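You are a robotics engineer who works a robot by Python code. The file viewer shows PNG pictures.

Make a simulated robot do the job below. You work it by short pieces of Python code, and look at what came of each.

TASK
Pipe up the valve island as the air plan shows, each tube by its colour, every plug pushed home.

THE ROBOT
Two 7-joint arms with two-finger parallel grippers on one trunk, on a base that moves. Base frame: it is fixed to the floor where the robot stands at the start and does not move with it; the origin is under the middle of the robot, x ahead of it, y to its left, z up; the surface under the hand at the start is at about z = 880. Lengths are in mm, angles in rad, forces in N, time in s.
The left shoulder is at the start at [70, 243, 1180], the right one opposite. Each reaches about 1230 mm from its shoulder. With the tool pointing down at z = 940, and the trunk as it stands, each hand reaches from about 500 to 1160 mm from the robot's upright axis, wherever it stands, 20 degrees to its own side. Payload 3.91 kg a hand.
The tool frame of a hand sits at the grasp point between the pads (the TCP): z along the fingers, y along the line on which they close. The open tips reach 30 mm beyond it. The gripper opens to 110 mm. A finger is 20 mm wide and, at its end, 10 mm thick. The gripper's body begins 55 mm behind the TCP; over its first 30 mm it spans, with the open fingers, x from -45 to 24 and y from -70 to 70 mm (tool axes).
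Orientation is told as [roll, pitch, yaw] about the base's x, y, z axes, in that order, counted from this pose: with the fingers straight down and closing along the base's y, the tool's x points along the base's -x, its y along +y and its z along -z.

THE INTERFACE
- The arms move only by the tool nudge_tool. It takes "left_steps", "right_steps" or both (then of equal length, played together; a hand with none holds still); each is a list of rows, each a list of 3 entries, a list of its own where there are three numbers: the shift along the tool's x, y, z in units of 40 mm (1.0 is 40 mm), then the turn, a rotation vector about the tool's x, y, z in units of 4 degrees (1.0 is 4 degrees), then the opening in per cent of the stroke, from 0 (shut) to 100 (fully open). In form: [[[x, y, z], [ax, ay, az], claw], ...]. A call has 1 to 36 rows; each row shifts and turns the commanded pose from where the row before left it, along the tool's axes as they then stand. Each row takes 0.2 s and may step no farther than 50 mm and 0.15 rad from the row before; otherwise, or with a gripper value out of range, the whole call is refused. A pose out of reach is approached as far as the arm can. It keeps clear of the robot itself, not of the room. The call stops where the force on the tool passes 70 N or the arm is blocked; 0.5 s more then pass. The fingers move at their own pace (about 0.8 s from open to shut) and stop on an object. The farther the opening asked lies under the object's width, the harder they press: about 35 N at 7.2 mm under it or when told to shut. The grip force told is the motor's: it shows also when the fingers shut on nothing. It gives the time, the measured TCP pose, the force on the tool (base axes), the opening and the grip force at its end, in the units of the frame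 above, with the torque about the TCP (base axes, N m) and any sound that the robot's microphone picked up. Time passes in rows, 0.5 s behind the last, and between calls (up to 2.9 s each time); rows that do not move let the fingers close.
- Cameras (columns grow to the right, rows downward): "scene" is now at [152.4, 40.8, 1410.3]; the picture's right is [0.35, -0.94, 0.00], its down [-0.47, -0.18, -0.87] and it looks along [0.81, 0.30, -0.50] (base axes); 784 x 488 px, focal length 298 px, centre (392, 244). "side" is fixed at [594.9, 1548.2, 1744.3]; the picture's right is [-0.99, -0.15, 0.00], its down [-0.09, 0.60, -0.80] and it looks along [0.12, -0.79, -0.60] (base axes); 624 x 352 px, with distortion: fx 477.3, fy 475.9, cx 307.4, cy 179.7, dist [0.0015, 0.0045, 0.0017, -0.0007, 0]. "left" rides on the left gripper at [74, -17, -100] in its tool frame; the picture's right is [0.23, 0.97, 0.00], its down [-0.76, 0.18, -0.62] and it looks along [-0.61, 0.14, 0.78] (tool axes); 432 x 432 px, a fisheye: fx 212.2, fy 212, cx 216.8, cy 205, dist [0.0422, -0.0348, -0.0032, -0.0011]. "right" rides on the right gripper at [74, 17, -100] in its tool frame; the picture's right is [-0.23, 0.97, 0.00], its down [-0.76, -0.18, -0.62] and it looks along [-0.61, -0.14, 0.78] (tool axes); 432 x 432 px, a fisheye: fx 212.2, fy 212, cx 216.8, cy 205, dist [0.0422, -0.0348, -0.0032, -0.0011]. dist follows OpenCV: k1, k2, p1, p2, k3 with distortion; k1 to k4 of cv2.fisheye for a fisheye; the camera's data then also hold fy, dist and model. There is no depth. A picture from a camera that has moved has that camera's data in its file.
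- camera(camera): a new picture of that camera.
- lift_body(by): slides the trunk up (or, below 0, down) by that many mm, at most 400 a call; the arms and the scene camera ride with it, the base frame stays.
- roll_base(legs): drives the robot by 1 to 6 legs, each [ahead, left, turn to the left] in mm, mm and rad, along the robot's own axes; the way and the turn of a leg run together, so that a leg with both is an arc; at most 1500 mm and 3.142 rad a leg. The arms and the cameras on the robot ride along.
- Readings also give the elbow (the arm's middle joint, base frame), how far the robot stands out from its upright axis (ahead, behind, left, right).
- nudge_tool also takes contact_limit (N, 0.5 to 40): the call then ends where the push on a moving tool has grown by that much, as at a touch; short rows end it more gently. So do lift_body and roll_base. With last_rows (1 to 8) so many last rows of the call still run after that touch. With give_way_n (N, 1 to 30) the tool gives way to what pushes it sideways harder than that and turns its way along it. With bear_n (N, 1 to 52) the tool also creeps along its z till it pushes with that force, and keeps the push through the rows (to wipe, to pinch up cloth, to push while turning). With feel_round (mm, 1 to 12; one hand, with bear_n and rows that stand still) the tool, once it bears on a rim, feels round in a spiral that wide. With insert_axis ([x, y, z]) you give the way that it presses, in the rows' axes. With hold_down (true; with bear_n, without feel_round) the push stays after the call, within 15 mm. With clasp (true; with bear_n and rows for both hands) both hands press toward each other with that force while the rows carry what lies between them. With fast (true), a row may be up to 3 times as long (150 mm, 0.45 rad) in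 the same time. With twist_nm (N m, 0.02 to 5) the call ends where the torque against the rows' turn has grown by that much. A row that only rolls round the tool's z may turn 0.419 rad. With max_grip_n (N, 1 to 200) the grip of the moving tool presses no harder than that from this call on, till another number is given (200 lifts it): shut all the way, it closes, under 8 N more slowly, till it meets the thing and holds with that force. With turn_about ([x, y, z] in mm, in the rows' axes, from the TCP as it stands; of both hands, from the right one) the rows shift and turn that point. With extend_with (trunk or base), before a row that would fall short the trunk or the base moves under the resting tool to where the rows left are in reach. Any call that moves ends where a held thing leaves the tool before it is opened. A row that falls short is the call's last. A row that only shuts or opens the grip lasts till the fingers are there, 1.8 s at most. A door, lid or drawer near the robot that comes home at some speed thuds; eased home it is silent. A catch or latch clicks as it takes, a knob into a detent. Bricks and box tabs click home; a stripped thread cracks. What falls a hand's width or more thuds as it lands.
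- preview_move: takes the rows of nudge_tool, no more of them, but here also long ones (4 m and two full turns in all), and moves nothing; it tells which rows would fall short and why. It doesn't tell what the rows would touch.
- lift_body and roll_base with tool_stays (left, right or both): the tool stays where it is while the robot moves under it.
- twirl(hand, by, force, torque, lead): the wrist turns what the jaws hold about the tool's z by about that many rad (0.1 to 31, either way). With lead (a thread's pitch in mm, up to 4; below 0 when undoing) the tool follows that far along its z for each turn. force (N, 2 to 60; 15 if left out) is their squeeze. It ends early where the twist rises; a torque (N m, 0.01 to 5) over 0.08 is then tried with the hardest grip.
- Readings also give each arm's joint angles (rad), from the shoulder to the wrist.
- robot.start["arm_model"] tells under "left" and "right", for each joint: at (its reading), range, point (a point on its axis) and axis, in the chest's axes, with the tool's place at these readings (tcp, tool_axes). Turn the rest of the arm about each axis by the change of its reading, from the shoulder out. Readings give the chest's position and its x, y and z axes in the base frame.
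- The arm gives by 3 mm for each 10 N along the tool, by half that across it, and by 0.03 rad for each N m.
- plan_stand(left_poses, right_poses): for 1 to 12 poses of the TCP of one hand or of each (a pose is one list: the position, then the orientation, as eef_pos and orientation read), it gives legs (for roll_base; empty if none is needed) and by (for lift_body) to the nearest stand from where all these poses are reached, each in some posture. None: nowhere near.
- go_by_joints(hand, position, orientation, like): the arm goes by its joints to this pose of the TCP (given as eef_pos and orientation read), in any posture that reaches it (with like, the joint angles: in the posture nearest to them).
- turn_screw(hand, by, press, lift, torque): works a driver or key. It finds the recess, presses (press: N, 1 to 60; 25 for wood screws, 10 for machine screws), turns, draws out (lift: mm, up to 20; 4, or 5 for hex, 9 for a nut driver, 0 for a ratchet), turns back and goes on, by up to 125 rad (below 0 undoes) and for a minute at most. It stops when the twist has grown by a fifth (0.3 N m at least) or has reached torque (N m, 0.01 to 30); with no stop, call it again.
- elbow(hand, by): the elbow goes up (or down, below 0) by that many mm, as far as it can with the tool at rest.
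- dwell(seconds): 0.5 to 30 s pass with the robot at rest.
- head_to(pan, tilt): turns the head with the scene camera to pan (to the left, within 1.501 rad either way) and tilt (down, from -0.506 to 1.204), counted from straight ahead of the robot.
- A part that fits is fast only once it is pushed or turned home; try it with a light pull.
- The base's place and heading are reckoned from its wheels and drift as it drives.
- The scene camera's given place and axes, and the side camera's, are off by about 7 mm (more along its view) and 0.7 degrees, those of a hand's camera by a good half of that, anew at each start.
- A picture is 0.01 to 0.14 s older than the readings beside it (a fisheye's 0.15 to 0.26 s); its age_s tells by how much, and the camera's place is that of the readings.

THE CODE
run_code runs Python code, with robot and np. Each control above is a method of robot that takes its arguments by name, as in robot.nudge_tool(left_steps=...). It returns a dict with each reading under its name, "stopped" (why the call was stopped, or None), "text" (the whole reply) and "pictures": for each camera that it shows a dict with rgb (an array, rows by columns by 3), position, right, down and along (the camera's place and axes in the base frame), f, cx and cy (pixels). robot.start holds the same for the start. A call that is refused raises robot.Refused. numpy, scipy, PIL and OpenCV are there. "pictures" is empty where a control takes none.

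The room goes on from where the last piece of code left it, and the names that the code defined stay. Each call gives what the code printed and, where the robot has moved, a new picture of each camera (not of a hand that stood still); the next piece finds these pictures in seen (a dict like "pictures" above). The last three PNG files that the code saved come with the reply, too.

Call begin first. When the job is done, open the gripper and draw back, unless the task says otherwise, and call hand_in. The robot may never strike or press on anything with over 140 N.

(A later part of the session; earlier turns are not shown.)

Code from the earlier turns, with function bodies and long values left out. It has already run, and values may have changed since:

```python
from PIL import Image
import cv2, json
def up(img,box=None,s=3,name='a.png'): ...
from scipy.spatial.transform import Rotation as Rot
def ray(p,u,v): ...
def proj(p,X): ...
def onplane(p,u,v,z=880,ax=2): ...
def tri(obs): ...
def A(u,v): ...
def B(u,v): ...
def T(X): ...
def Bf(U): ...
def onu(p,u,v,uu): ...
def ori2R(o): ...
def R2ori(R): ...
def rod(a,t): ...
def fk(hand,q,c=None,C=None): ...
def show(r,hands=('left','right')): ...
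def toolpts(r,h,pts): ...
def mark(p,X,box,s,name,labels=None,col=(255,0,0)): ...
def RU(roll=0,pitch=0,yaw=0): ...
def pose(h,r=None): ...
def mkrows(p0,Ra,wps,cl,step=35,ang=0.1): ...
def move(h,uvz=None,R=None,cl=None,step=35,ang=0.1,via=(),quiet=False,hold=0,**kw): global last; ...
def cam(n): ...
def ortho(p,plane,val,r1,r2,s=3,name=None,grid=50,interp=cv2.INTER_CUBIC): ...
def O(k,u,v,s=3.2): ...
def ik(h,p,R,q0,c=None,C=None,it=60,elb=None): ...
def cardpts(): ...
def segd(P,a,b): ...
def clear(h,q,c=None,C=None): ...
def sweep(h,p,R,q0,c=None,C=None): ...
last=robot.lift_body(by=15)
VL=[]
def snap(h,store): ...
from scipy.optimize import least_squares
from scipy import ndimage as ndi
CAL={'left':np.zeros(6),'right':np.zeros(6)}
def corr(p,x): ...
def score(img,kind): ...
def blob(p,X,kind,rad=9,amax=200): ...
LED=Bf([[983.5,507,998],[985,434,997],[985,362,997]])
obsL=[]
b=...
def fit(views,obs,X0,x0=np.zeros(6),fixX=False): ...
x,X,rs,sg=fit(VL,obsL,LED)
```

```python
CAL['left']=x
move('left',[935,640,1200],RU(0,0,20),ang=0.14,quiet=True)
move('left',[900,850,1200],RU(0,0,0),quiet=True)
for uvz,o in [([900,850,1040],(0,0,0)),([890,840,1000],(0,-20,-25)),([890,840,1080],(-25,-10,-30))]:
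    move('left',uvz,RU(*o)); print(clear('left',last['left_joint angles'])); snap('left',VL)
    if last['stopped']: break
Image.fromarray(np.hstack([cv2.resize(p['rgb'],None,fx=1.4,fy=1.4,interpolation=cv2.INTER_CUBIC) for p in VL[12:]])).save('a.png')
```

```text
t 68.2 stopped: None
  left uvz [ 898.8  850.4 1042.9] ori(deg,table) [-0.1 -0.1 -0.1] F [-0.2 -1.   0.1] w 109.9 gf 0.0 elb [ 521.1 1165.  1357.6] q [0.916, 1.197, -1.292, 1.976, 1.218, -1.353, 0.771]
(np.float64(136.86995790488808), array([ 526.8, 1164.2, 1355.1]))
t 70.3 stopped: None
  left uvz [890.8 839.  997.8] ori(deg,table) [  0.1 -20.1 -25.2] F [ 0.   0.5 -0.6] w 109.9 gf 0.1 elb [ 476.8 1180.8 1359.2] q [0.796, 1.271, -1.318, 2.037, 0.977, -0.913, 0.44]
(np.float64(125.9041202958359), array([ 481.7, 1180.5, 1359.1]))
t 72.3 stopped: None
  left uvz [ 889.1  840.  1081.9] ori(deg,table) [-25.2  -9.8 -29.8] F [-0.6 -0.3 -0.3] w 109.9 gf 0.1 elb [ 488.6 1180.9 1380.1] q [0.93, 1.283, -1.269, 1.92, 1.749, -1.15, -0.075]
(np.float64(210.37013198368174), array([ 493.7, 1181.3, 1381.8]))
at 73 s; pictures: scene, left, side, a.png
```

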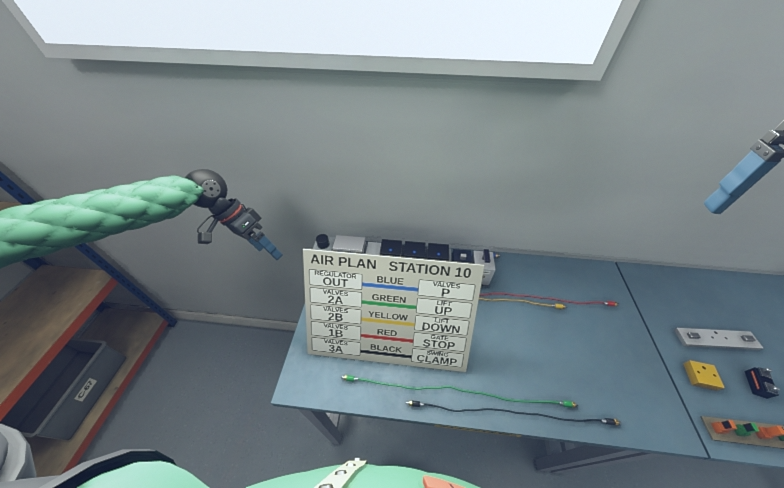

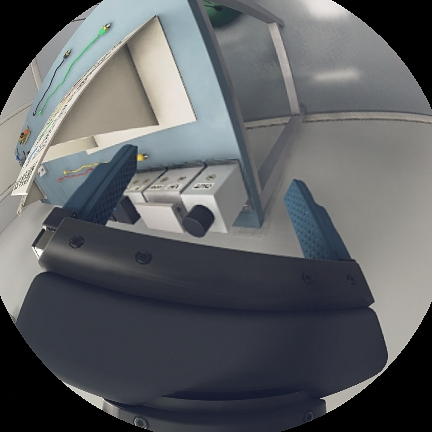

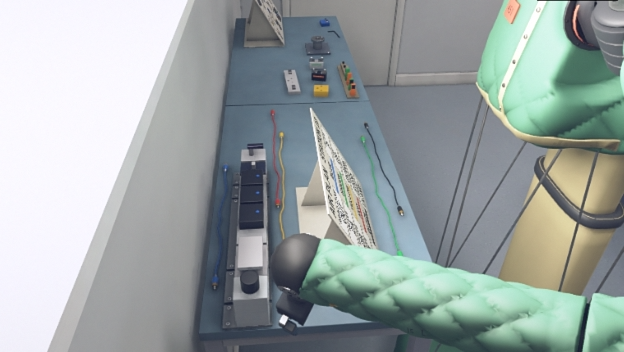

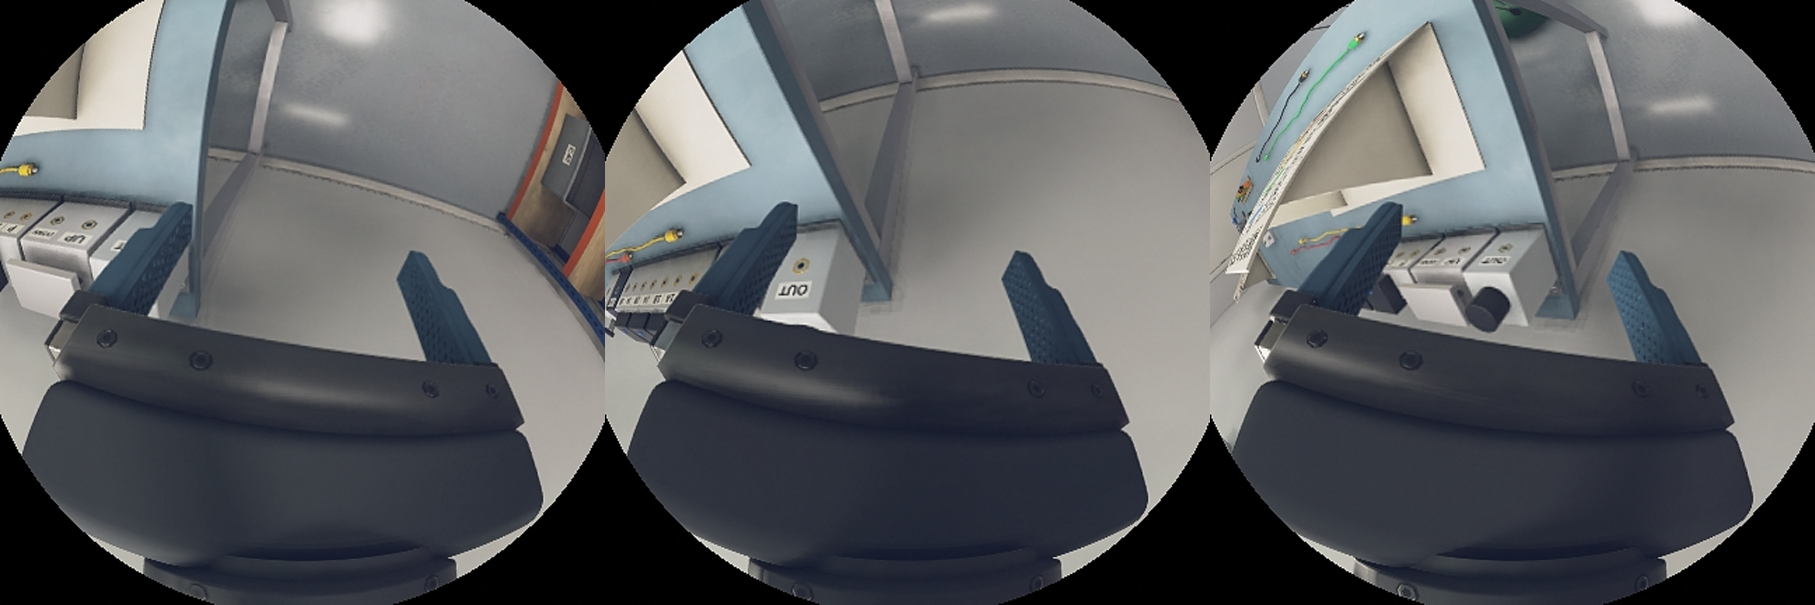

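```python
ims=[ortho(corr(VL[k],CAL['left']),'u',967,(190,760),(895,975),2.8) for k in (0,1,2,3,12,13,14)]
Image.fromarray(np.vstack(ims)).save('a.png')
up(VL[13]['rgb'],(0,140,180,250),7,'b.png')
```

```text
at 73 s; pictures: a.png, b.png
```

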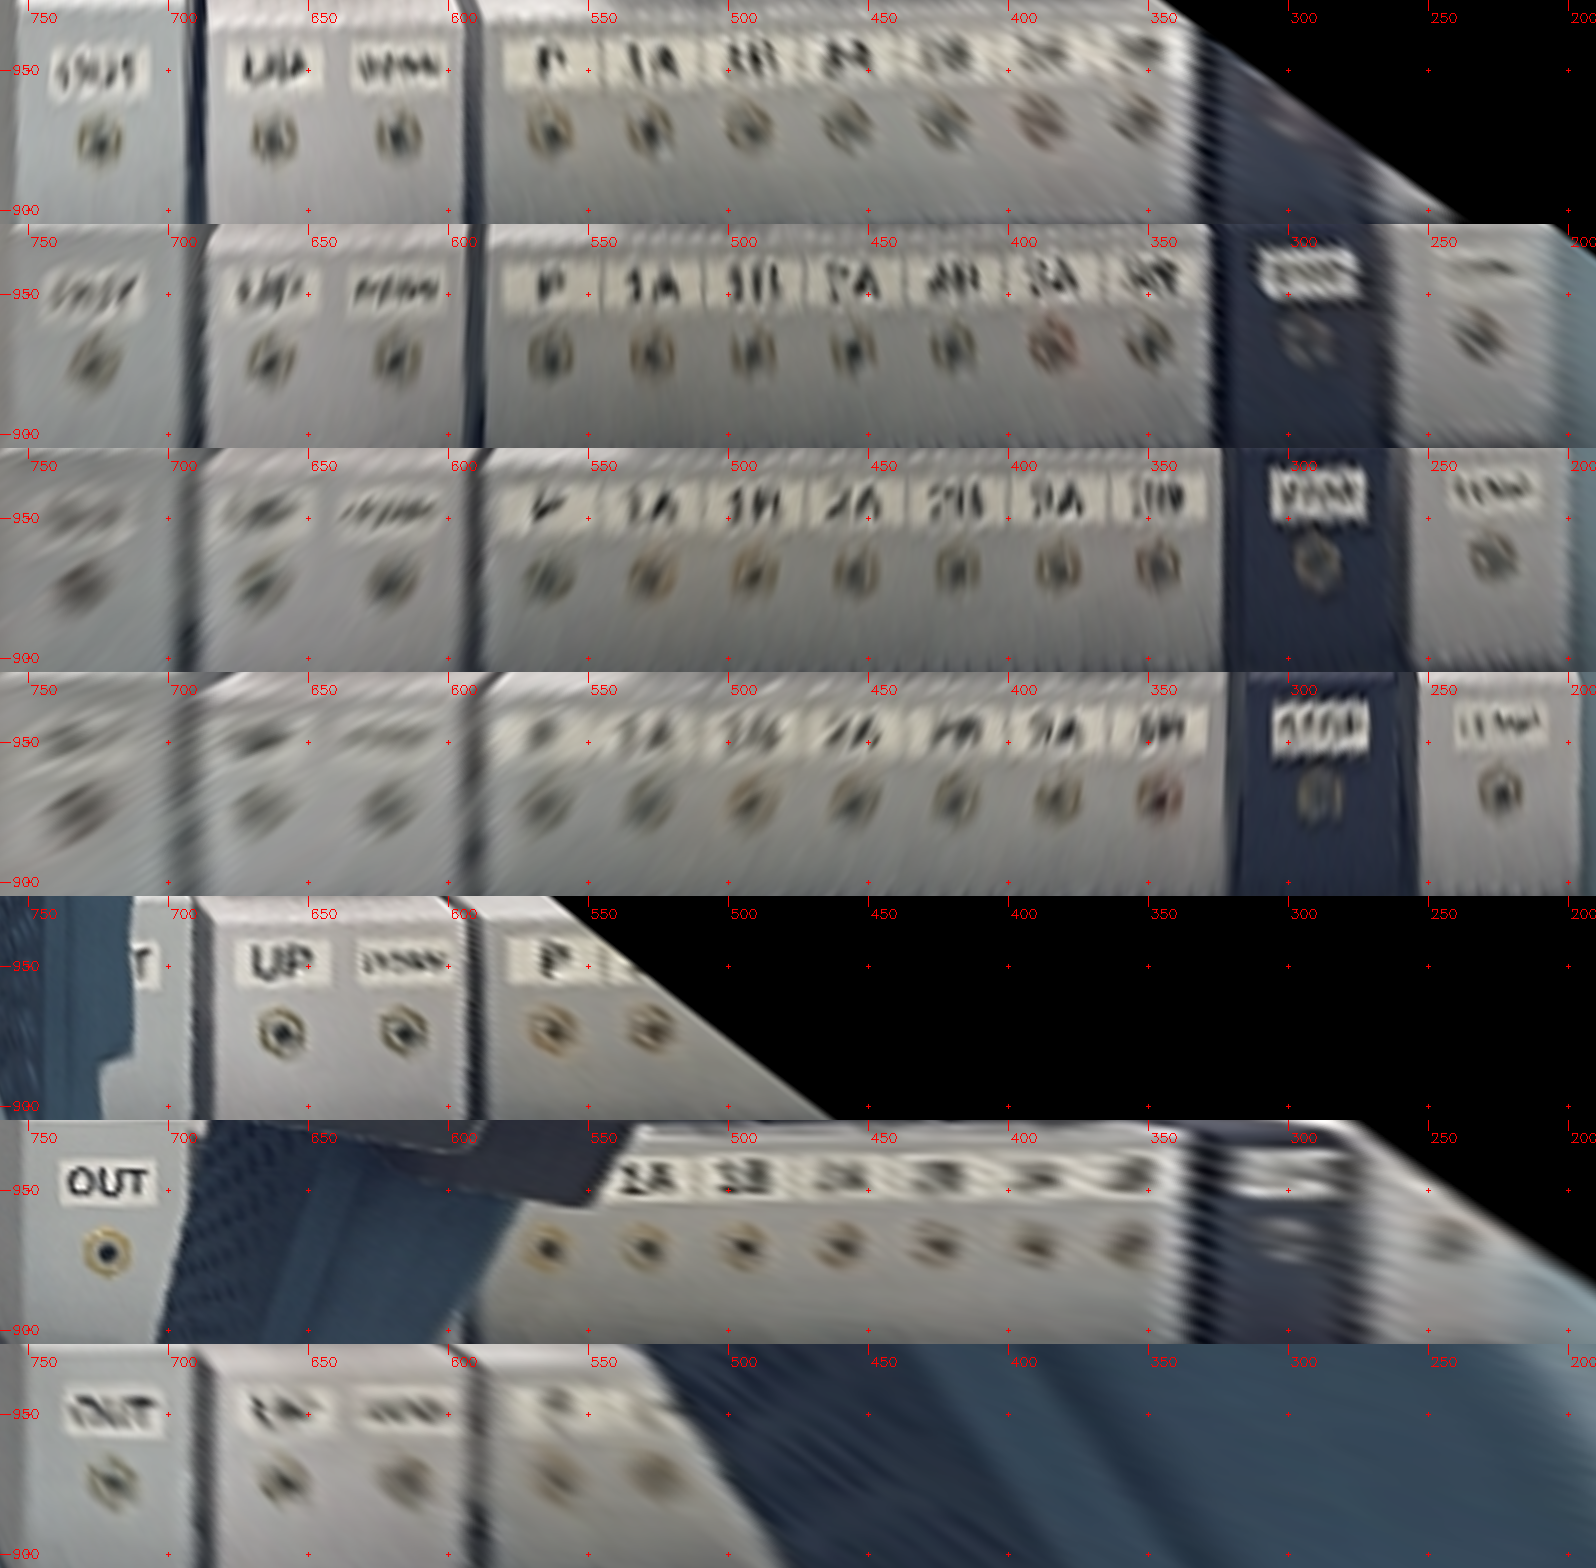

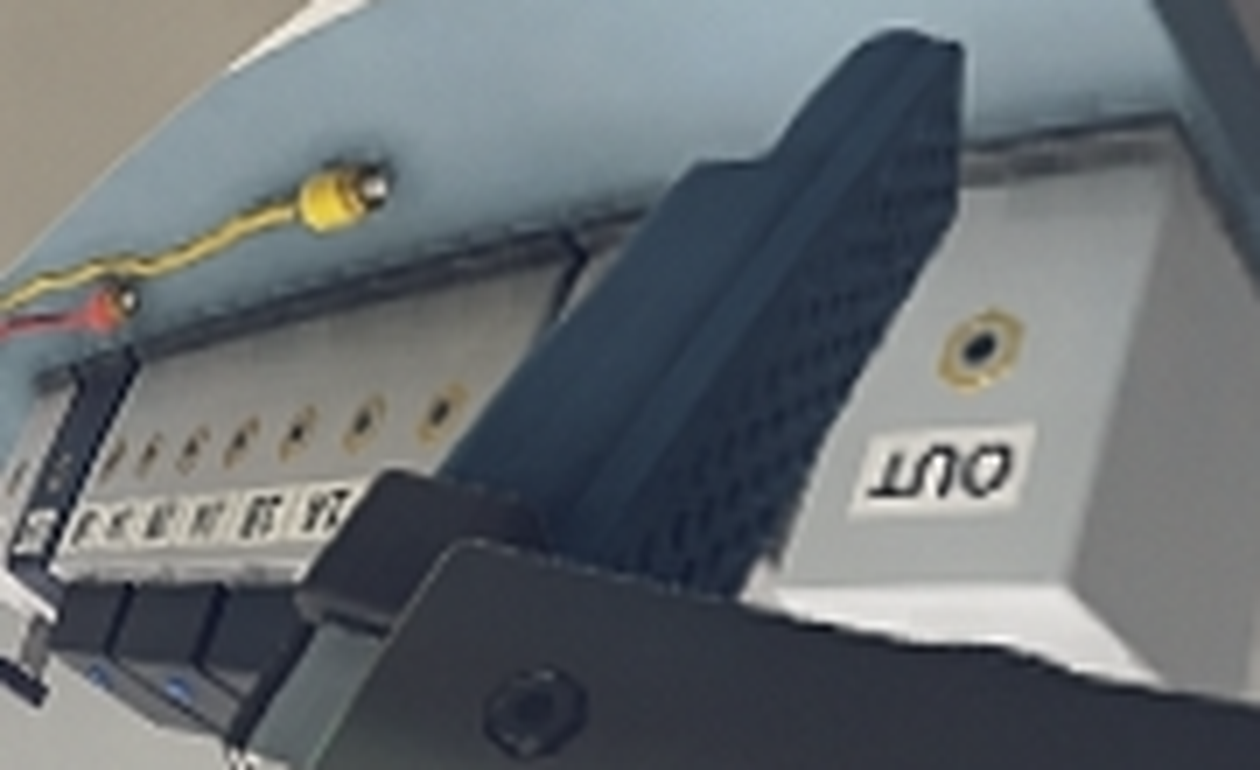

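```python
NAMES=['OUT','UP','DOWN','P','1A','1B','2A','2B','3A','3B','STOP','CLAMP']
PV=[722,661,617,563,527,491,454.5,418,382,346,289,224]
PU=np.array([[966+ (722-v)*0.008,v,926.5] for v in PV])
def findport(p,U,bright=False,win=6):
    s=4; im=ortho(p,'u',U[0],(U[1]-16,U[1]+16),(U[2]-16,U[2]+16),s,grid=0).astype(float).mean(2)
    g=ndi.gaussian_filter(im,s*2.6)-ndi.gaussian_filter(im,s*8)
    if bright: g=-(ndi.gaussian_filter(im,s*4.5)-ndi.gaussian_filter(im,s*9))
    c=16*s; w=win*s; sub=g[c-w:c+w+1,c-w:c+w+1]; iy,ix=np.unravel_index(sub.argmin(),sub.shape)
    if iy in(0,2*w) or ix in(0,2*w): return None
    return np.array([U[0],U[1]-(ix-w)/s,U[2]-(iy-w)/s]),-sub.min()
vis={0:range(0,7),1:range(0,10),2:range(2,12),3:range(5,12),4:range(3,10),12:range(1,5),13:[0,3,4,5,6,7],14:[0,1]}
obsP=[]
for k,js in vis.items():
    p=corr(VL[k],CAL['left'])
    for j in js:
        f=findport(p,PU[j],bright=NAMES[j]=='STOP')
        if f is not None and f[1]>(3 if j==10 else 8): obsP.append((k,j+3,tuple(proj(p,Bf(f[0])))))
obs=list(obsL)+obsP
for j in (0,1):
    b=blob(corr(VL[13],CAL['left']),X[j],'led',4)
    if b: obs.append((13,j,b))
def fit2(views,obs,X0,x0=np.zeros(6),fixX=False,sp=0.5,sa=0.003):
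    "with a small pose error for each picture"
    n=len(views); m=0 if fixX else X0.size
    I=np.array([o[0] for o in obs]); Jx=np.array([o[1] for o in obs]); Bb=np.array([o[2] for o in obs])
    def res(z):
        X=X0 if fixX else z[6:6+m].reshape(-1,3); D=z[6+m:].reshape(n,6); out=np.zeros((len(obs),2))
        for i in set(I.tolist()):
            out[I==i]=proj(corr(views[i],z[:6]+D[i]),X[Jx[I==i]])
        return np.concatenate([((out-Bb)/0.3).ravel(),z[:3]/3,z[3:6]/0.006,(D/np.r_[[sp]*3,[sa]*3]).ravel()])
    r=least_squares(res,np.r_[x0,[] if fixX else X0.ravel(),np.zeros(6*n)],loss='soft_l1',x_scale='jac')
    cov=np.linalg.pinv(r.jac.T@r.jac)
    return r.x[:6],(X0 if fixX else r.x[6:6+m].reshape(-1,3)),r.fun[:2*len(obs)].reshape(-1,2)*0.3,np.sqrt(np.diag(cov))[:6+m],r.x[6+m:].reshape(n,6)
x,XA,rs,sg,D=fit2(VL,obs,np.vstack([X,Bf(PU)]),CAL['left'])
print(len(obs),x[:3],np.degrees(x[3:]).round(2).tolist(),'rms',np.sqrt((rs**2).mean()))
for n,a,s_ in zip(['l1','l2','l3']+NAMES,T(XA),sg[6:].reshape(-1,3)): print(n,a,s_)
print(np.c_[D[:,:3],np.degrees(D[:,3:])*10])
```

```text
80 [0.9 3.1 1.3] [0.41, -0.01, -0.12] rms 0.1324906354223631
l1 [986.6 509.3 997.1] [0.4 0.4 2.5]
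l2 [987.1 437.2 997. ] [0.5 0.5 2.6]
l3 [987.6 365.  996.7] [0.6 0.6 2.6]
OUT [964.3 722.8 929.9] [0.7 0.6 2.1]
UP [964.7 661.8 929.7] [0.7 0.6 2.3]
DOWN [964.9 617.9 929.9] [0.6 0.5 2.4]
P [965.4 563.  929.5] [0.5 0.5 2.4]
1A [965.7 527.6 929.3] [0.5 0.5 2.4]
1B [965.9 491.1 929.4] [0.5 0.5 2.5]
2A [966.3 454.8 929.1] [0.6 0.5 2.6]
2B [966.5 419.  929.1] [0.6 0.6 2.7]
3A [966.2 382.8 929.8] [0.7 0.6 2.8]
3B [967.  346.6 928.7] [0.8 0.6 2.8]
STOP [965.3 290.9 933.9] [1.1 0.8 3.3]
CLAMP [968.  222.6 927.9] [1.5 1.1 3.8]
[[-0.1 -0.1 -0.1  0.7 -0.5  0.8]
 [ 0.2 -0.2 -0.   1.   0.4  0.5]
 [ 0.6 -0.6  0.9  1.3  0.8  0.9]
 [ 0.1 -0.  -0.1  0.2  1.1 -0.6]
 [-0.3  0.4  0.  -1.1 -1.1 -0.9]
 [-0.1  0.1 -0.2 -0.   0.  -0.4]
 [ 0.1  0.1  0.  -0.8  0.6  0.2]
 [-0.   0.   0.1 -0.3 -0.5 -0.1]
 [ 0.1  0.1 -0.1 -0.1  0.4  1. ]
 [ 0.  -0.   0.   0.2  0.9 -0.8]
 [-0.1  0.1  0.1 -0.6 -0.1 -0.5]
 [-0.6 -0.  -0.1  0.4 -2.7 -1.4]
 [ 0.2 -0.   0.   0.2  0.  -0.1]
 [-0.2  0.  -0.   0.1 -0.9  1.2]
 [ 0.1  0.  -0.  -0.2  0.3 -0.1]]
at 73 s; pictures: none, as the robot has not moved
```

```python
CAL['left']=x; LED=XA[:3]
PV=[722.8,661.8,617.9,563,527.3,491.1,454.9,419,382.8,346.7,289,223.5]
PORT={n:np.array([964.3+(722.8-v)*0.007,v,929.5]) for n,v in zip(NAMES,PV)}
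move('left',[850,900,1200],RU(),quiet=True)
move('left',[720,950,1350],RU())
qf=np.array([1.54,0.56,-2.24,1.83,1.33,-0.92,-0.2])
L=sweep('right',Bf([850,50,1250]),RU(0,0,90),qf)
for q in L[::4]: print(clear('right',q),np.round(q,2).tolist())
```

```text
t 77.4 stopped: None
  left uvz [ 719.9  950.2 1349.8] ori(deg,table) [-0.4  0.1  0.1] F [ 0.1 -0.6  0.6] w 109.9 gf 0.0 elb [ 284.  1207.3 1524. ] q [1.168, 1.733, -1.065, 2.342, 1.695, -1.597, 0.618]
(np.float64(321.81768497113785), array([ 538.6, -298.4, 1620.6])) [2.33, 1.16, -2.54, 2.23, 1.64, -1.2, -0.65]
(np.float64(321.81811908333225), array([ 530.6, -312.6, 1571.8])) [2.15, 1.24, -2.32, 2.23, 1.59, -1.3, -0.65]
(np.float64(321.818048842345), array([ 525.5, -319.7, 1534.1])) [1.95, 1.28, -2.09, 2.23, 1.56, -1.38, -0.64]
(np.float64(321.81811534082897), array([ 522. , -323.1, 1503. ])) [1.74, 1.31, -1.85, 2.23, 1.53, -1.45, -0.65]
(np.float64(321.81817118955524), array([ 519.3, -324.3, 1475.1])) [1.53, 1.32, -1.62, 2.23, 1.51, -1.51, -0.65]
(np.float64(321.81824018116225), array([ 517.1, -323.8, 1447.6])) [1.32, 1.31, -1.39, 2.23, 1.49, -1.56, -0.65]
(np.float64(321.8183412826669), array([ 515.3, -321.5, 1418.1])) [1.12, 1.3, -1.15, 2.23, 1.46, -1.62, -0.66]
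(np.float64(321.8185092034591), array([ 513.8, -316.4, 1383.5])) [0.92, 1.26, -0.92, 2.23, 1.43, -1.7, -0.67]
(np.float64(321.81880538831285), array([ 513. , -305.9, 1339.5])) [0.73, 1.2, -0.69, 2.23, 1.39, -1.79, -0.68]
(np.float64(321.81929289821574), array([ 513.8, -285. , 1281.7])) [0.57, 1.1, -0.48, 2.23, 1.33, -1.91, -0.71]
at 77 s; pictures: scene, left, side
```

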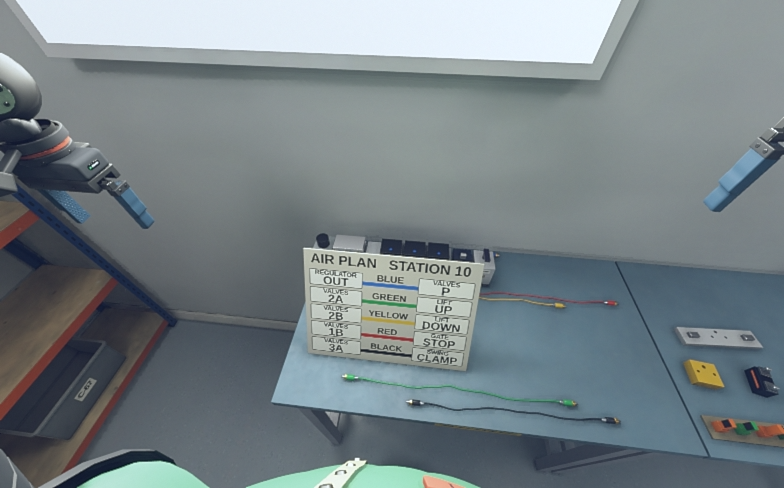

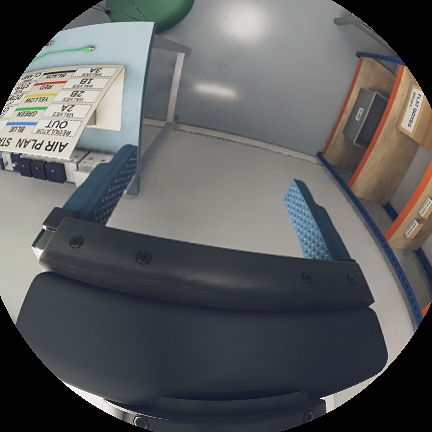

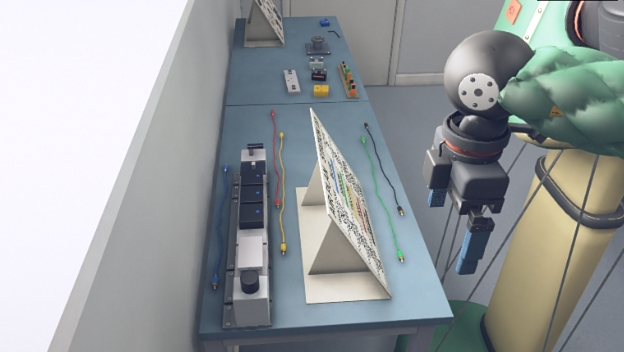

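```python
last=robot.go_by_joints(hand='right',position=list(Bf([800,30,1330])),orientation=list(R2ori(RU(0,0,90))),like=[2.0,1.4,-2.1,2.3,1.6,-1.5,-0.8]); show(last,('right',))
move('right',[900,100,1200],RU(0,0,90))
print(last['text'])
```

```text
t 84.8 stopped: None
  right uvz [ 799.3   30.8 1329.2] ori(deg,table) [-0.1  0.1 90. ] F [-0.1  0.4  0.1] w 110.0 gf 0.0 elb [ 454.5 -339.6 1528.3] q [2.049, 1.414, -1.997, 2.325, 1.651, -1.552, -0.667]
t 87.1 stopped: None
  right uvz [ 900.7   97.1 1201. ] ori(deg,table) [-0.1  0.1 90. ] F [ 0.   0.1 -1.1] w 110.0 gf 0.1 elb [ 602.8 -283.4 1540.9] q [1.831, 1.124, -2.082, 2.133, 1.511, -1.274, -0.574]
time_s: 87.1
left_eef_pos: [488.1, 1090.7, 1349.2]
left_orientation: [-0.007, 0.003, 0.226]
left_contact_force: [0.2, 0.4, -0.4]
left_wrist_torque: [0.04, 0.02, -0.01]
left_gripper_width: 109.9
left_grasp_force: 0.0
left_joint angles: [1.267, 1.731, -1.169, 2.347, 1.679, -1.602, 0.62]
left_elbow: [2.5, 1247.4, 1521.2]
right_eef_pos: [855.9, 296.9, 1201.0]
right_orientation: [-0.001, 0.002, 1.798]
right_contact_force: [0.0, 0.1, -1.1]
right_wrist_torque: [0.0, 0.0, 0.01]
right_gripper_width: 110.0
right_grasp_force: 0.1
right_joint angles: [1.831, 1.124, -2.082, 2.133, 1.511, -1.274, -0.574]
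right_elbow: [651.0, -140.8, 1540.9]
right joints allow a turn about the tool's z of: [3.491, -2.269]
trunk travel left (down, up): [-929.0, 11.0]
robot x, y, heading: [164.6, 478.2, 0.232]
stands out: [702.0, 270.0, 870.0, 807.0]
chest position: [171.9, 481.6, 1490.2]
chest axes: [[0.9724, 0.2333, -0.0063], [-0.2333, 0.9724, -0.0011], [0.0059, 0.0025, 1.0]]
head pan, tilt: [0.099, 0.852]
at 87 s; pictures: scene, right, side
```

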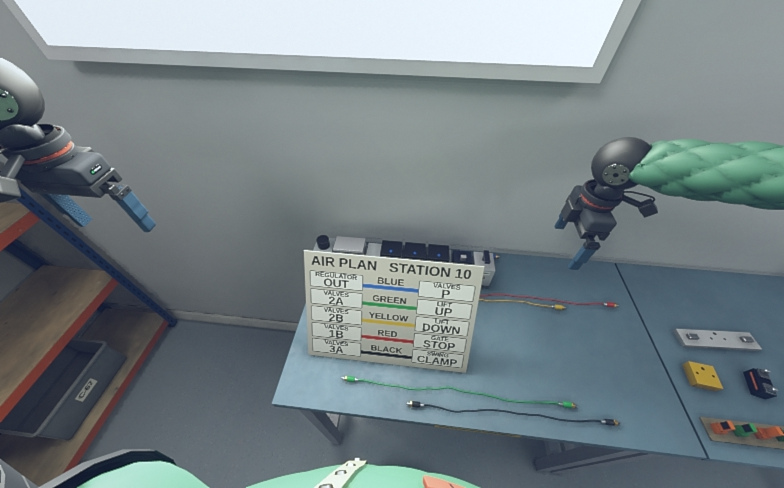

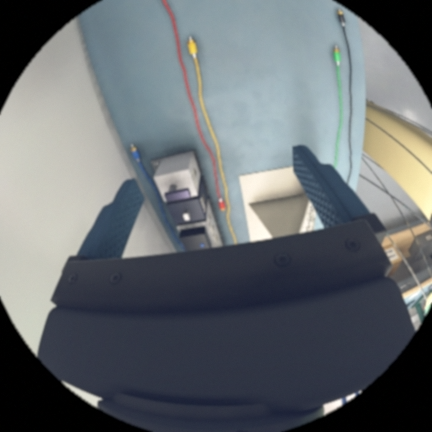

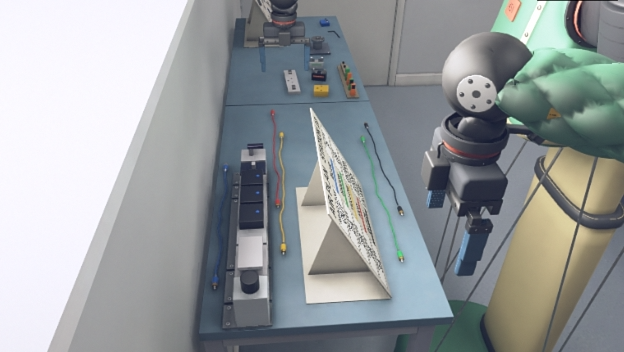

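```python
VR=[]
move('right',[950,250,1200],RU(0,0,90),quiet=True)
for uvz,o in [([950,450,1125],(0,0,90)),([950,480,1125],(0,0,135)),([925,440,1110],(0,0,180)),([950,420,1125],(0,0,90)),([950,420,1125],(0,0,45)),([935,430,1105],(0,0,0)),([935,300,1105],(0,0,0)),([915,170,1105],(0,0,0)),([915,185,990],(0,0,0)),([905,170,970],(0,-20,15))]:
    move('right',uvz,RU(*o),ang=0.14); print(clear('right',last['right_joint angles'])); snap('right',VR)
    if last['stopped']: break
Image.fromarray(np.vstack([np.hstack([p['rgb'][:280] for p in VR[i:i+5]]) for i in (0,5)])).save('a.png')
```

```text
t 91.4 stopped: None
  right uvz [ 949.9  451.4 1122.7] ori(deg,table) [-0.1 -0.1 89.9] F [-0.6 -0.2 -2.2] w 110.0 gf 0.0 elb [ 845.2   -4.7 1508. ] q [1.655, 0.436, -1.993, 1.874, 1.52, -1.175, -0.127]
(np.float64(152.83110808088023), array([ 855. ,   -0.5, 1507.3]))
t 94.2 stopped: None
  right uvz [ 950.6  477.4 1128.2] ori(deg,table) [  0.1   0.2 134.6] F [-0.2  0.   1.3] w 110.0 gf 0.1 elb [ 851.8   19.5 1517. ] q [1.632, 0.387, -1.981, 1.84, 1.517, -1.182, -0.888]
(np.float64(157.0024913597144), array([ 864.3,   24.6, 1511.1]))
t 96.5 stopped: None
  right uvz [ 926.2  441.9 1110.3] ori(deg,table) [  -0.1   -0.3 -180. ] F [0.5 0.8 0. ] w 110.0 gf 0.0 elb [ 844.2  -14.5 1511.1] q [1.648, 0.449, -2.025, 1.923, 1.484, -1.148, -1.655]
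(np.float64(129.63447302618835), array([ 850.4,   -7.4, 1509.6]))
t 100.2 stopped: None
  right uvz [ 950.3  420.2 1124. ] ori(deg,table) [-0.1 -0.1 90.3] F [-0.2 -0.4 -0.7] w 110.0 gf 0.1 elb [ 831.9  -37.1 1505.3] q [1.621, 0.496, -1.981, 1.897, 1.477, -1.187, -0.155]
(np.float64(152.58343811700794), array([ 842.1,  -30.6, 1504.8]))
t 102.9 stopped: None
  right uvz [ 949.8  418.7 1125.9] ori(deg,table) [ 0.1 -0.1 45.1] F [0.3 0.4 0.9] w 110.0 gf 0.1 elb [ 830.9  -41.5 1497.3] q [1.6, 0.506, -1.951, 1.899, 1.468, -1.211, 0.63]
(np.float64(154.3646710252217), array([ 840.3,  -35. , 1495.5]))
t 105.0 stopped: None
  right uvz [ 934.8  429.4 1103.6] ori(deg,table) [-0.2  0.  -0.3] F [ 0.3 -0.4  0.2] w 110.0 gf 0.1 elb [ 832.8  -31.3 1469.5] q [1.546, 0.494, -1.93, 1.906, 1.414, -1.227, 1.459]
(np.float64(128.50188904002795), array([ 842.3,  -28.8, 1470. ]))
t 107.5 stopped: None
  right uvz [ 935.6  298.6 1106.3] ori(deg,table) [0.  0.  0.3] F [ 0.2  0.6 -0.1] w 110.0 gf 0.1 elb [ 766.2 -144.  1479.7] q [1.566, 0.728, -1.96, 1.99, 1.395, -1.21, 1.299]
(np.float64(132.5434419541253), array([ 777.5, -140.3, 1480.6]))
t 109.4 stopped: None
  right uvz [ 915.7  172.1 1104.2] ori(deg,table) [ 0.2 -0.1 -0.1] F [-0.2  0.3  0.3] w 110.0 gf 0.0 elb [ 678.7 -236.6 1477.9] q [1.573, 0.967, -1.976, 2.054, 1.372, -1.208, 1.133]
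(np.float64(148.56133555419666), array([ 685.8, -233.9, 1477.8]))
t 111.2 stopped: None
  right uvz [914.9 183.5 990. ] ori(deg,table) [ 0.1  0.1 -0.1] F [-0.6  0.   0.1] w 110.0 gf 0.2 elb [ 703.7 -209.7 1420.8] q [1.431, 0.894, -2.011, 1.955, 1.253, -1.1, 1.169]
(np.float64(76.00252417758146), array([ 710.1, -207.8, 1416.9]))
t 113.6 stopped: None
  right uvz [905.2 169.4 968.6] ori(deg,table) [ -0.1 -20.3  15.4] F [ 0.3 -0.7 -0.3] w 110.0 gf 0.0 elb [ 657.  -242.2 1399.7] q [1.358, 0.986, -2.042, 2.059, 0.74, -0.901, 1.169]
(np.float64(72.04772423225846), array([ 664.9, -240.6, 1400.6]))
at 114 s; pictures: scene, right, side
```

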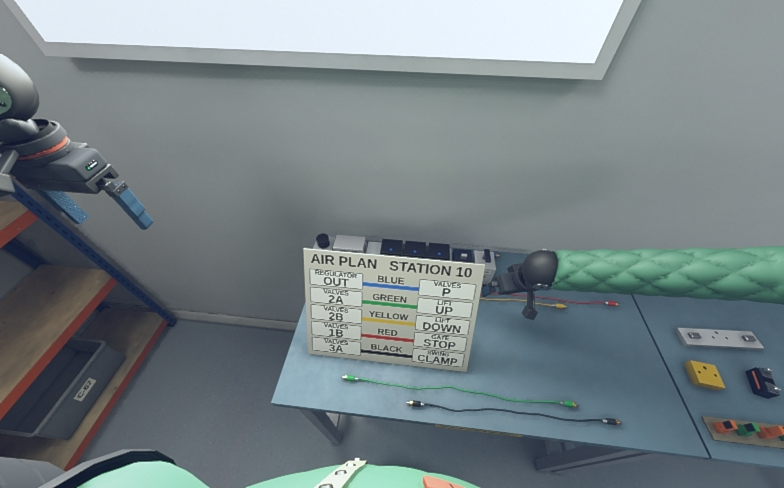

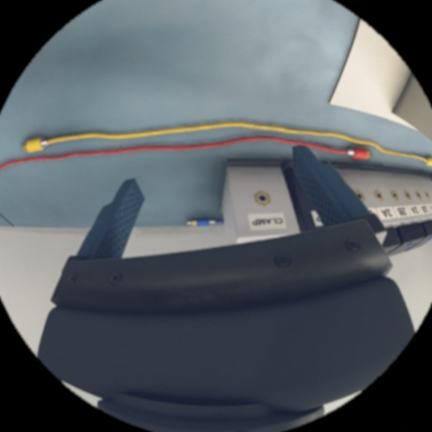

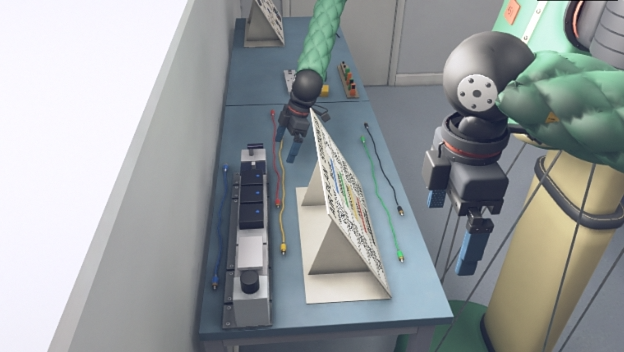

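```python
move('right',cl=40,hold=4); snap('right',VR)
move('right',[915,185,990],RU(0,0,0)); snap('right',VR)
ims=[ortho(VR[k],'u',967.5,(170,500),(895,975),4) for k in (6,8,9,10,11)]
Image.fromarray(np.vstack(ims)).save('a.png')
obsR=[]
for i,p in enumerate(VR):
    for j in range(3):
        b=blob(p,LED[j],'led',7)
        if b: obsR.append((i,j,b)); print(i,j,np.array(b)-proj(p,LED[j]),end=' | ')
    print()
```

```text
t 115.9 stopped: None
  right uvz [905.5 171.  969.7] ori(deg,table) [ -0.3 -20.1  15.4] F [0.6 0.4 0.7] w 43.5 gf 0.0 elb [ 662.8 -243.7 1404.1] q [1.386, 0.981, -2.068, 2.063, 0.747, -0.897, 1.18]
t 117.9 stopped: None
  right uvz [914.9 185.1 988.9] ori(deg,table) [0.1 0.  0.3] F [-0.5  0.4 -0.6] w 43.5 gf 0.0 elb [ 704.9 -209.3 1420.4] q [1.445, 0.888, -2.033, 1.957, 1.251, -1.086, 1.173]
0 0 [-1.5 -0.4] | 0 1 [-1.1 -1.1] | 0 2 [-0.2 -1.6] | 
1 0 [-2.8 -0.3] | 1 1 [-1.7 -0.4] | 1 2 [-0.2 -0.4] | 
2 0 [-3.2 -1.5] | 2 1 [-2.  -1.4] | 2 2 [-0.8 -0.7] | 
3 0 [-2.2 -0.4] | 3 1 [-2.  -1.3] | 3 2 [-1.7 -2.2] | 
4 0 [-1.4 -1.2] | 4 1 [-1.6 -2.2] | 4 2 [-2. -3.] | 
5 0 [-3.1 -0.9] | 5 1 [-2.5 -1.3] | 5 2 [-3.3 -1.4] | 
6 0 [-0.4  0.3] | 6 1 [-0.8 -0.2] | 6 2 [-1.7 -0.6] | 
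7 1 [-0.8 -0.2] | 7 2 [-1.1 -0.7] | 
8 2 [0.5 1.7] | 


11 2 [ 1.1 -0.2] |
at 118 s; pictures: scene, right, side, a.png
```

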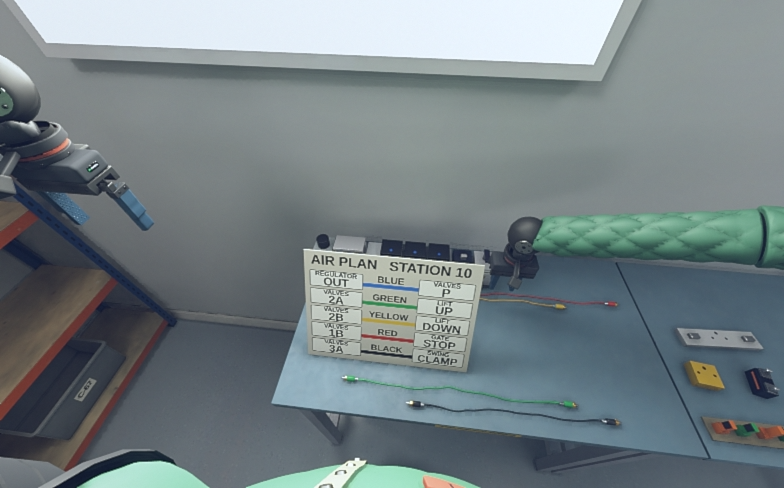

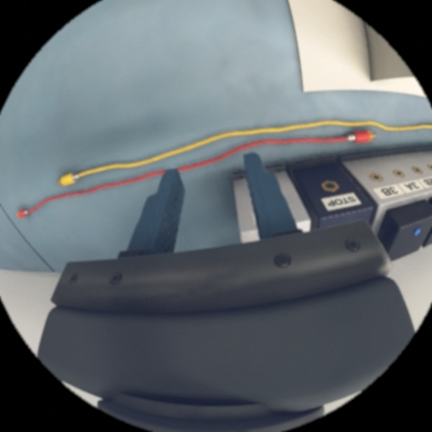

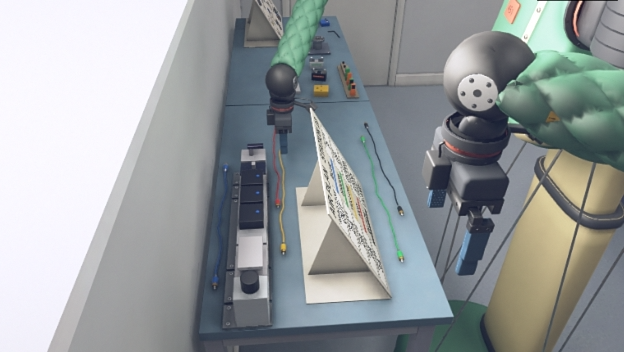

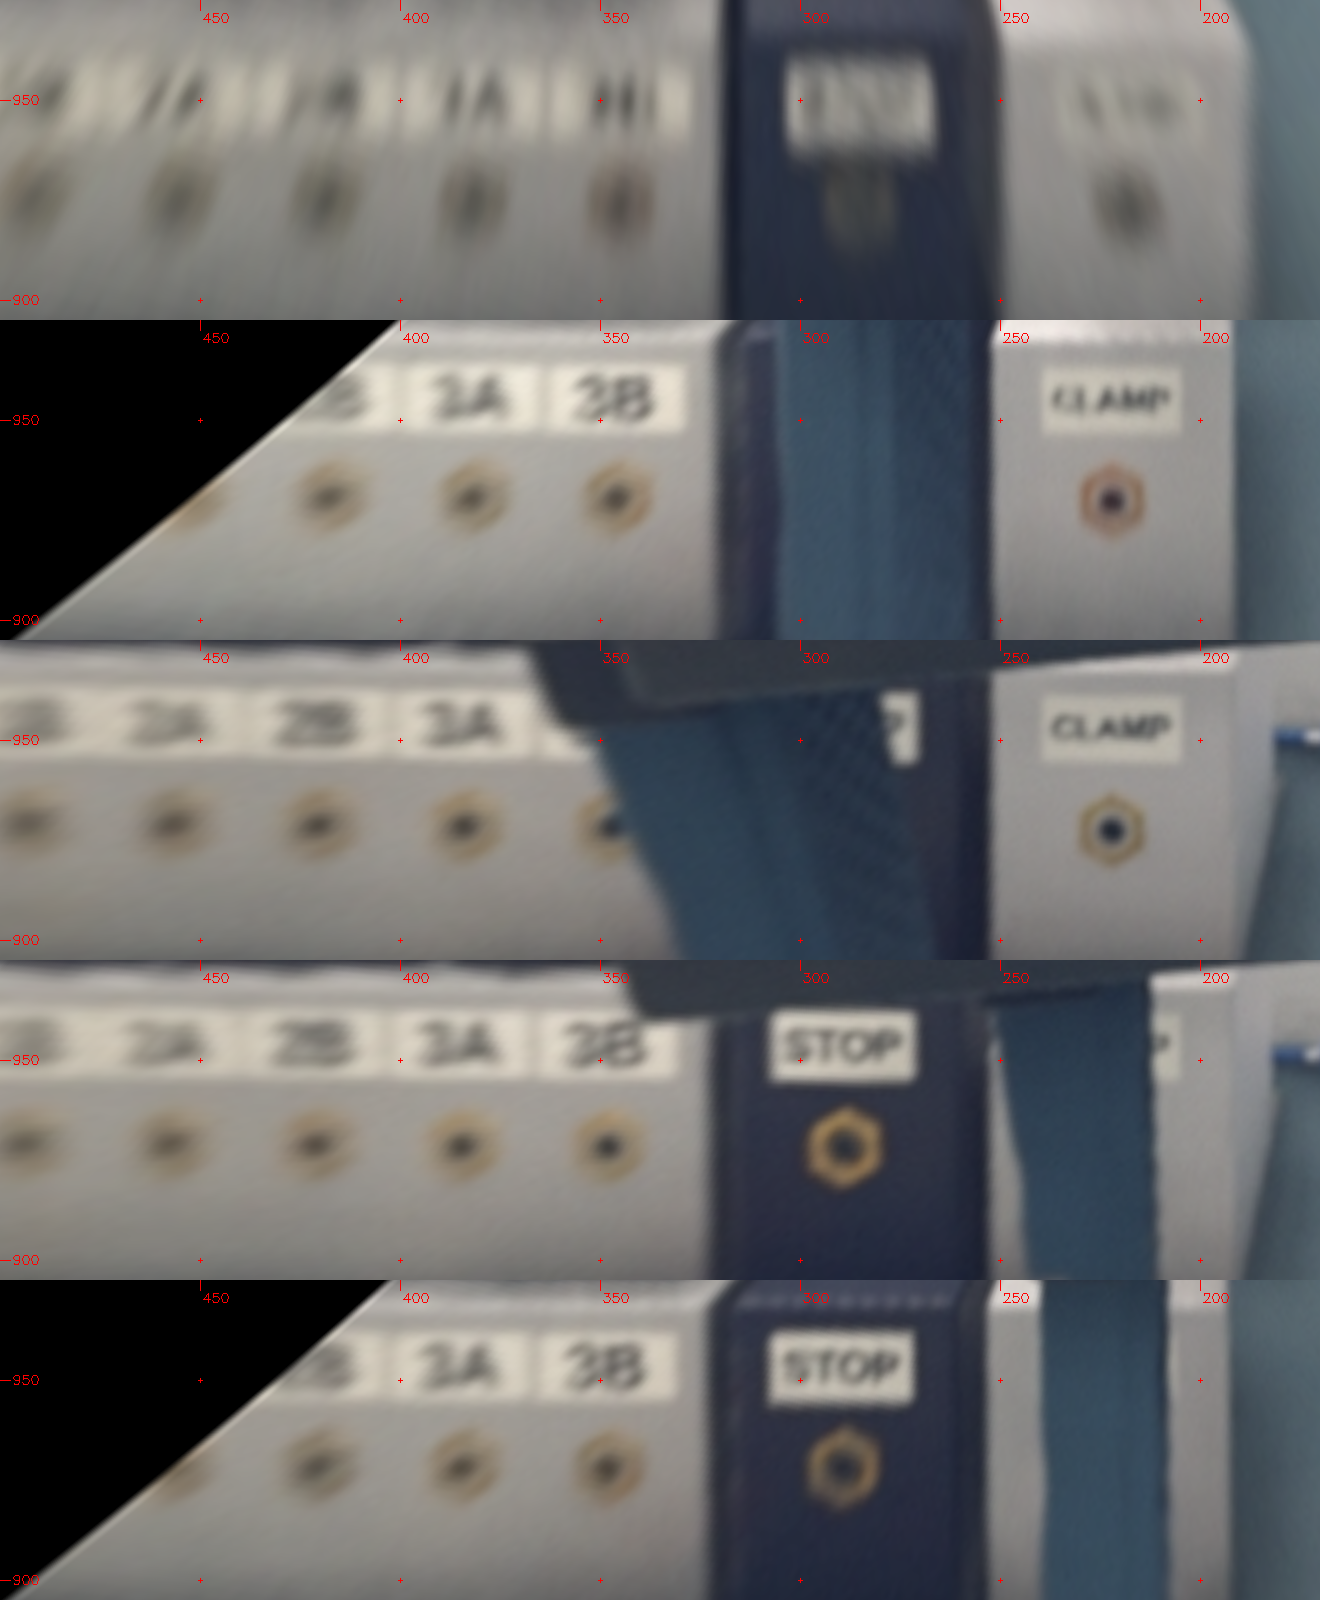

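```python
XF=np.vstack([LED,Bf([PORT[n] for n in NAMES])])
o2=list(obsR)
for k,js in {5:range(4,10),6:range(6,10),8:(7,8,9),9:(6,7,8),10:(6,7,8,9),11:(7,8,9)}.items():
    for j in js:
        f=findport(VR[k],PORT[NAMES[j]],win=8)
        if f is not None: o2.append((k,j+3,tuple(proj(VR[k],Bf(f[0])))))
x,_,rs,sg,D=fit2(VR,o2,XF,fixX=True,sp=0.7)
print(len(o2),x[:3],np.degrees(x[3:]).round(2).tolist(),'rms',np.sqrt((rs**2).mean()),sg.round(4).tolist()); print(np.c_[D[:,:3],np.degrees(D[:,3:])*10])
CAL['right']=x
for k,n in [(8,'CLAMP'),(9,'CLAMP'),(10,'STOP'),(11,'STOP')]:
    p=corr(VR[k],x+D[k]); U=PORT[n]; s=4
    im=ortho(p,'u',U[0],(U[1]-16,U[1]+16),(U[2]-16,U[2]+16),s,grid=0).astype(float)
    g=im.mean(2); g=ndi.gaussian_filter(g,s*2)-ndi.gaussian_filter(g,s*5); sub=g[48:81,48:81]; iy,ix=np.unravel_index(sub.argmin(),sub.shape)
    print(n,U[1]-(ix-16)/s,U[2]-(iy-16)/s)
```

```text
47 [0.8 2.5 3.3] [0.42, 0.44, -0.43] rms 0.17167555767059486 [0.6398, 0.7455, 0.4733, 0.0031, 0.0023, 0.0016]
[[-0.5 -0.2 -0.8  1.  -1.  -0.7]
 [ 0.1 -1.  -0.1  2.   1.3 -1.3]
 [ 0.2 -1.3  0.4  0.8  0.9 -0. ]
 [-0.1 -0.  -0.1  0.  -0.3  0.2]
 [-0.2  0.5  0.1 -1.6 -0.4 -0.4]
 [ 0.5  0.3 -0.3 -0.1  0.6  0.2]
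 [ 0.3 -0.1  0.2  0.2  0.5 -0.1]
 [ 0.3  0.4 -0.1 -0.8  0.9  0.9]
 [ 0.  -0.6  0.1  1.1  0.1 -0.9]
 [-0.1  0.3  0.1 -0.7 -0.5  0.6]
 [-0.1  0.5  0.2 -1.  -1.1  0.1]
 [-0.3  0.3  0.2  0.2 -0.3  0.5]]
CLAMP 223.75 929.25
CLAMP 223.25 929.0
STOP 288.5 929.5
STOP 288.75 929.75
at 118 s; pictures: none, as the robot has not moved
```

```python
PORT['CLAMP'][1]=223.5; PORT['STOP'][1]=288.7
def rc(h='right'):
    return corr(cam(h),CAL[h])
move('right',[900,60,1020],RU(0,0,0),quiet=True)
move('right',[840,-20,930],RU(0,0,90),cl=30,ang=0.14)
move('right',[840,-20,900],RU(0,0,90),step=2,contact_limit=3); print(last['text'][:300])
move('right',[840,-20,960],RU(0,0,90),quiet=True)
move('right',[912,-15,950],RU(0,0,90),cl=40)
p=rc(); ortho(p,'z',887,(-90,60),(860,960),8,'a.png',grid=10); up(p['rgb'],(130,80,330,260),5,'b.png')
```

```text
t 123.1 stopped: None
  right uvz [840.3 -19.7 931.4] ori(deg,table) [ 0.3  0.2 90.2] F [ 0.1 -0.2  0.8] w 32.4 gf 0.1 elb [ 559.8 -307.9 1430. ] q [1.408, 1.204, -2.14, 1.944, 1.194, -0.935, -0.681]
t 126.0 stopped: stopped in row 12 (right hand): the force on the tool changed by as much as was asked; the commanded pose now lies on the row's line, as far along as the tool got
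  right uvz [838.3 -20.2 909.2] ori(deg,table) [ 0.2  0.1 89.9] F [0.  0.1 1. ] w 32.4 gf 0.0 elb [ 569.6 -300.4 1424.9] q [1.374, 1.185, -2.138, 1.918, 1.176, -0.909, -0.667]
time_s: 126.0
left_eef_pos: [488.3, 1088.6, 1350.9]
left_orientation: [-0.007, 0.003, 0.226]
left_contact_force: [-0.2, 0.9, 0.0]
left_wrist_torque: [0.0, -0.02, -0.04]
left_gripper_width: 109.9
left_grasp_force: 0.1
left_joint angles: [1.597, 1.716, -1.461, 2.346, 1.667, -1.663, 0.625]
left_elbow: 
t 128.6 stopped: None
  right uvz [910.7 -16.5 948.4] ori(deg,table) [ 0.3 -0.3 90. ] F [0.  0.  0.2] w 43.3 gf 0.1 elb [ 595.  -288.5 1430.5] q [1.414, 1.136, -2.068, 1.829, 1.311, -0.969, -0.771]
at 129 s; pictures: scene, right, side, a.png, b.png
```

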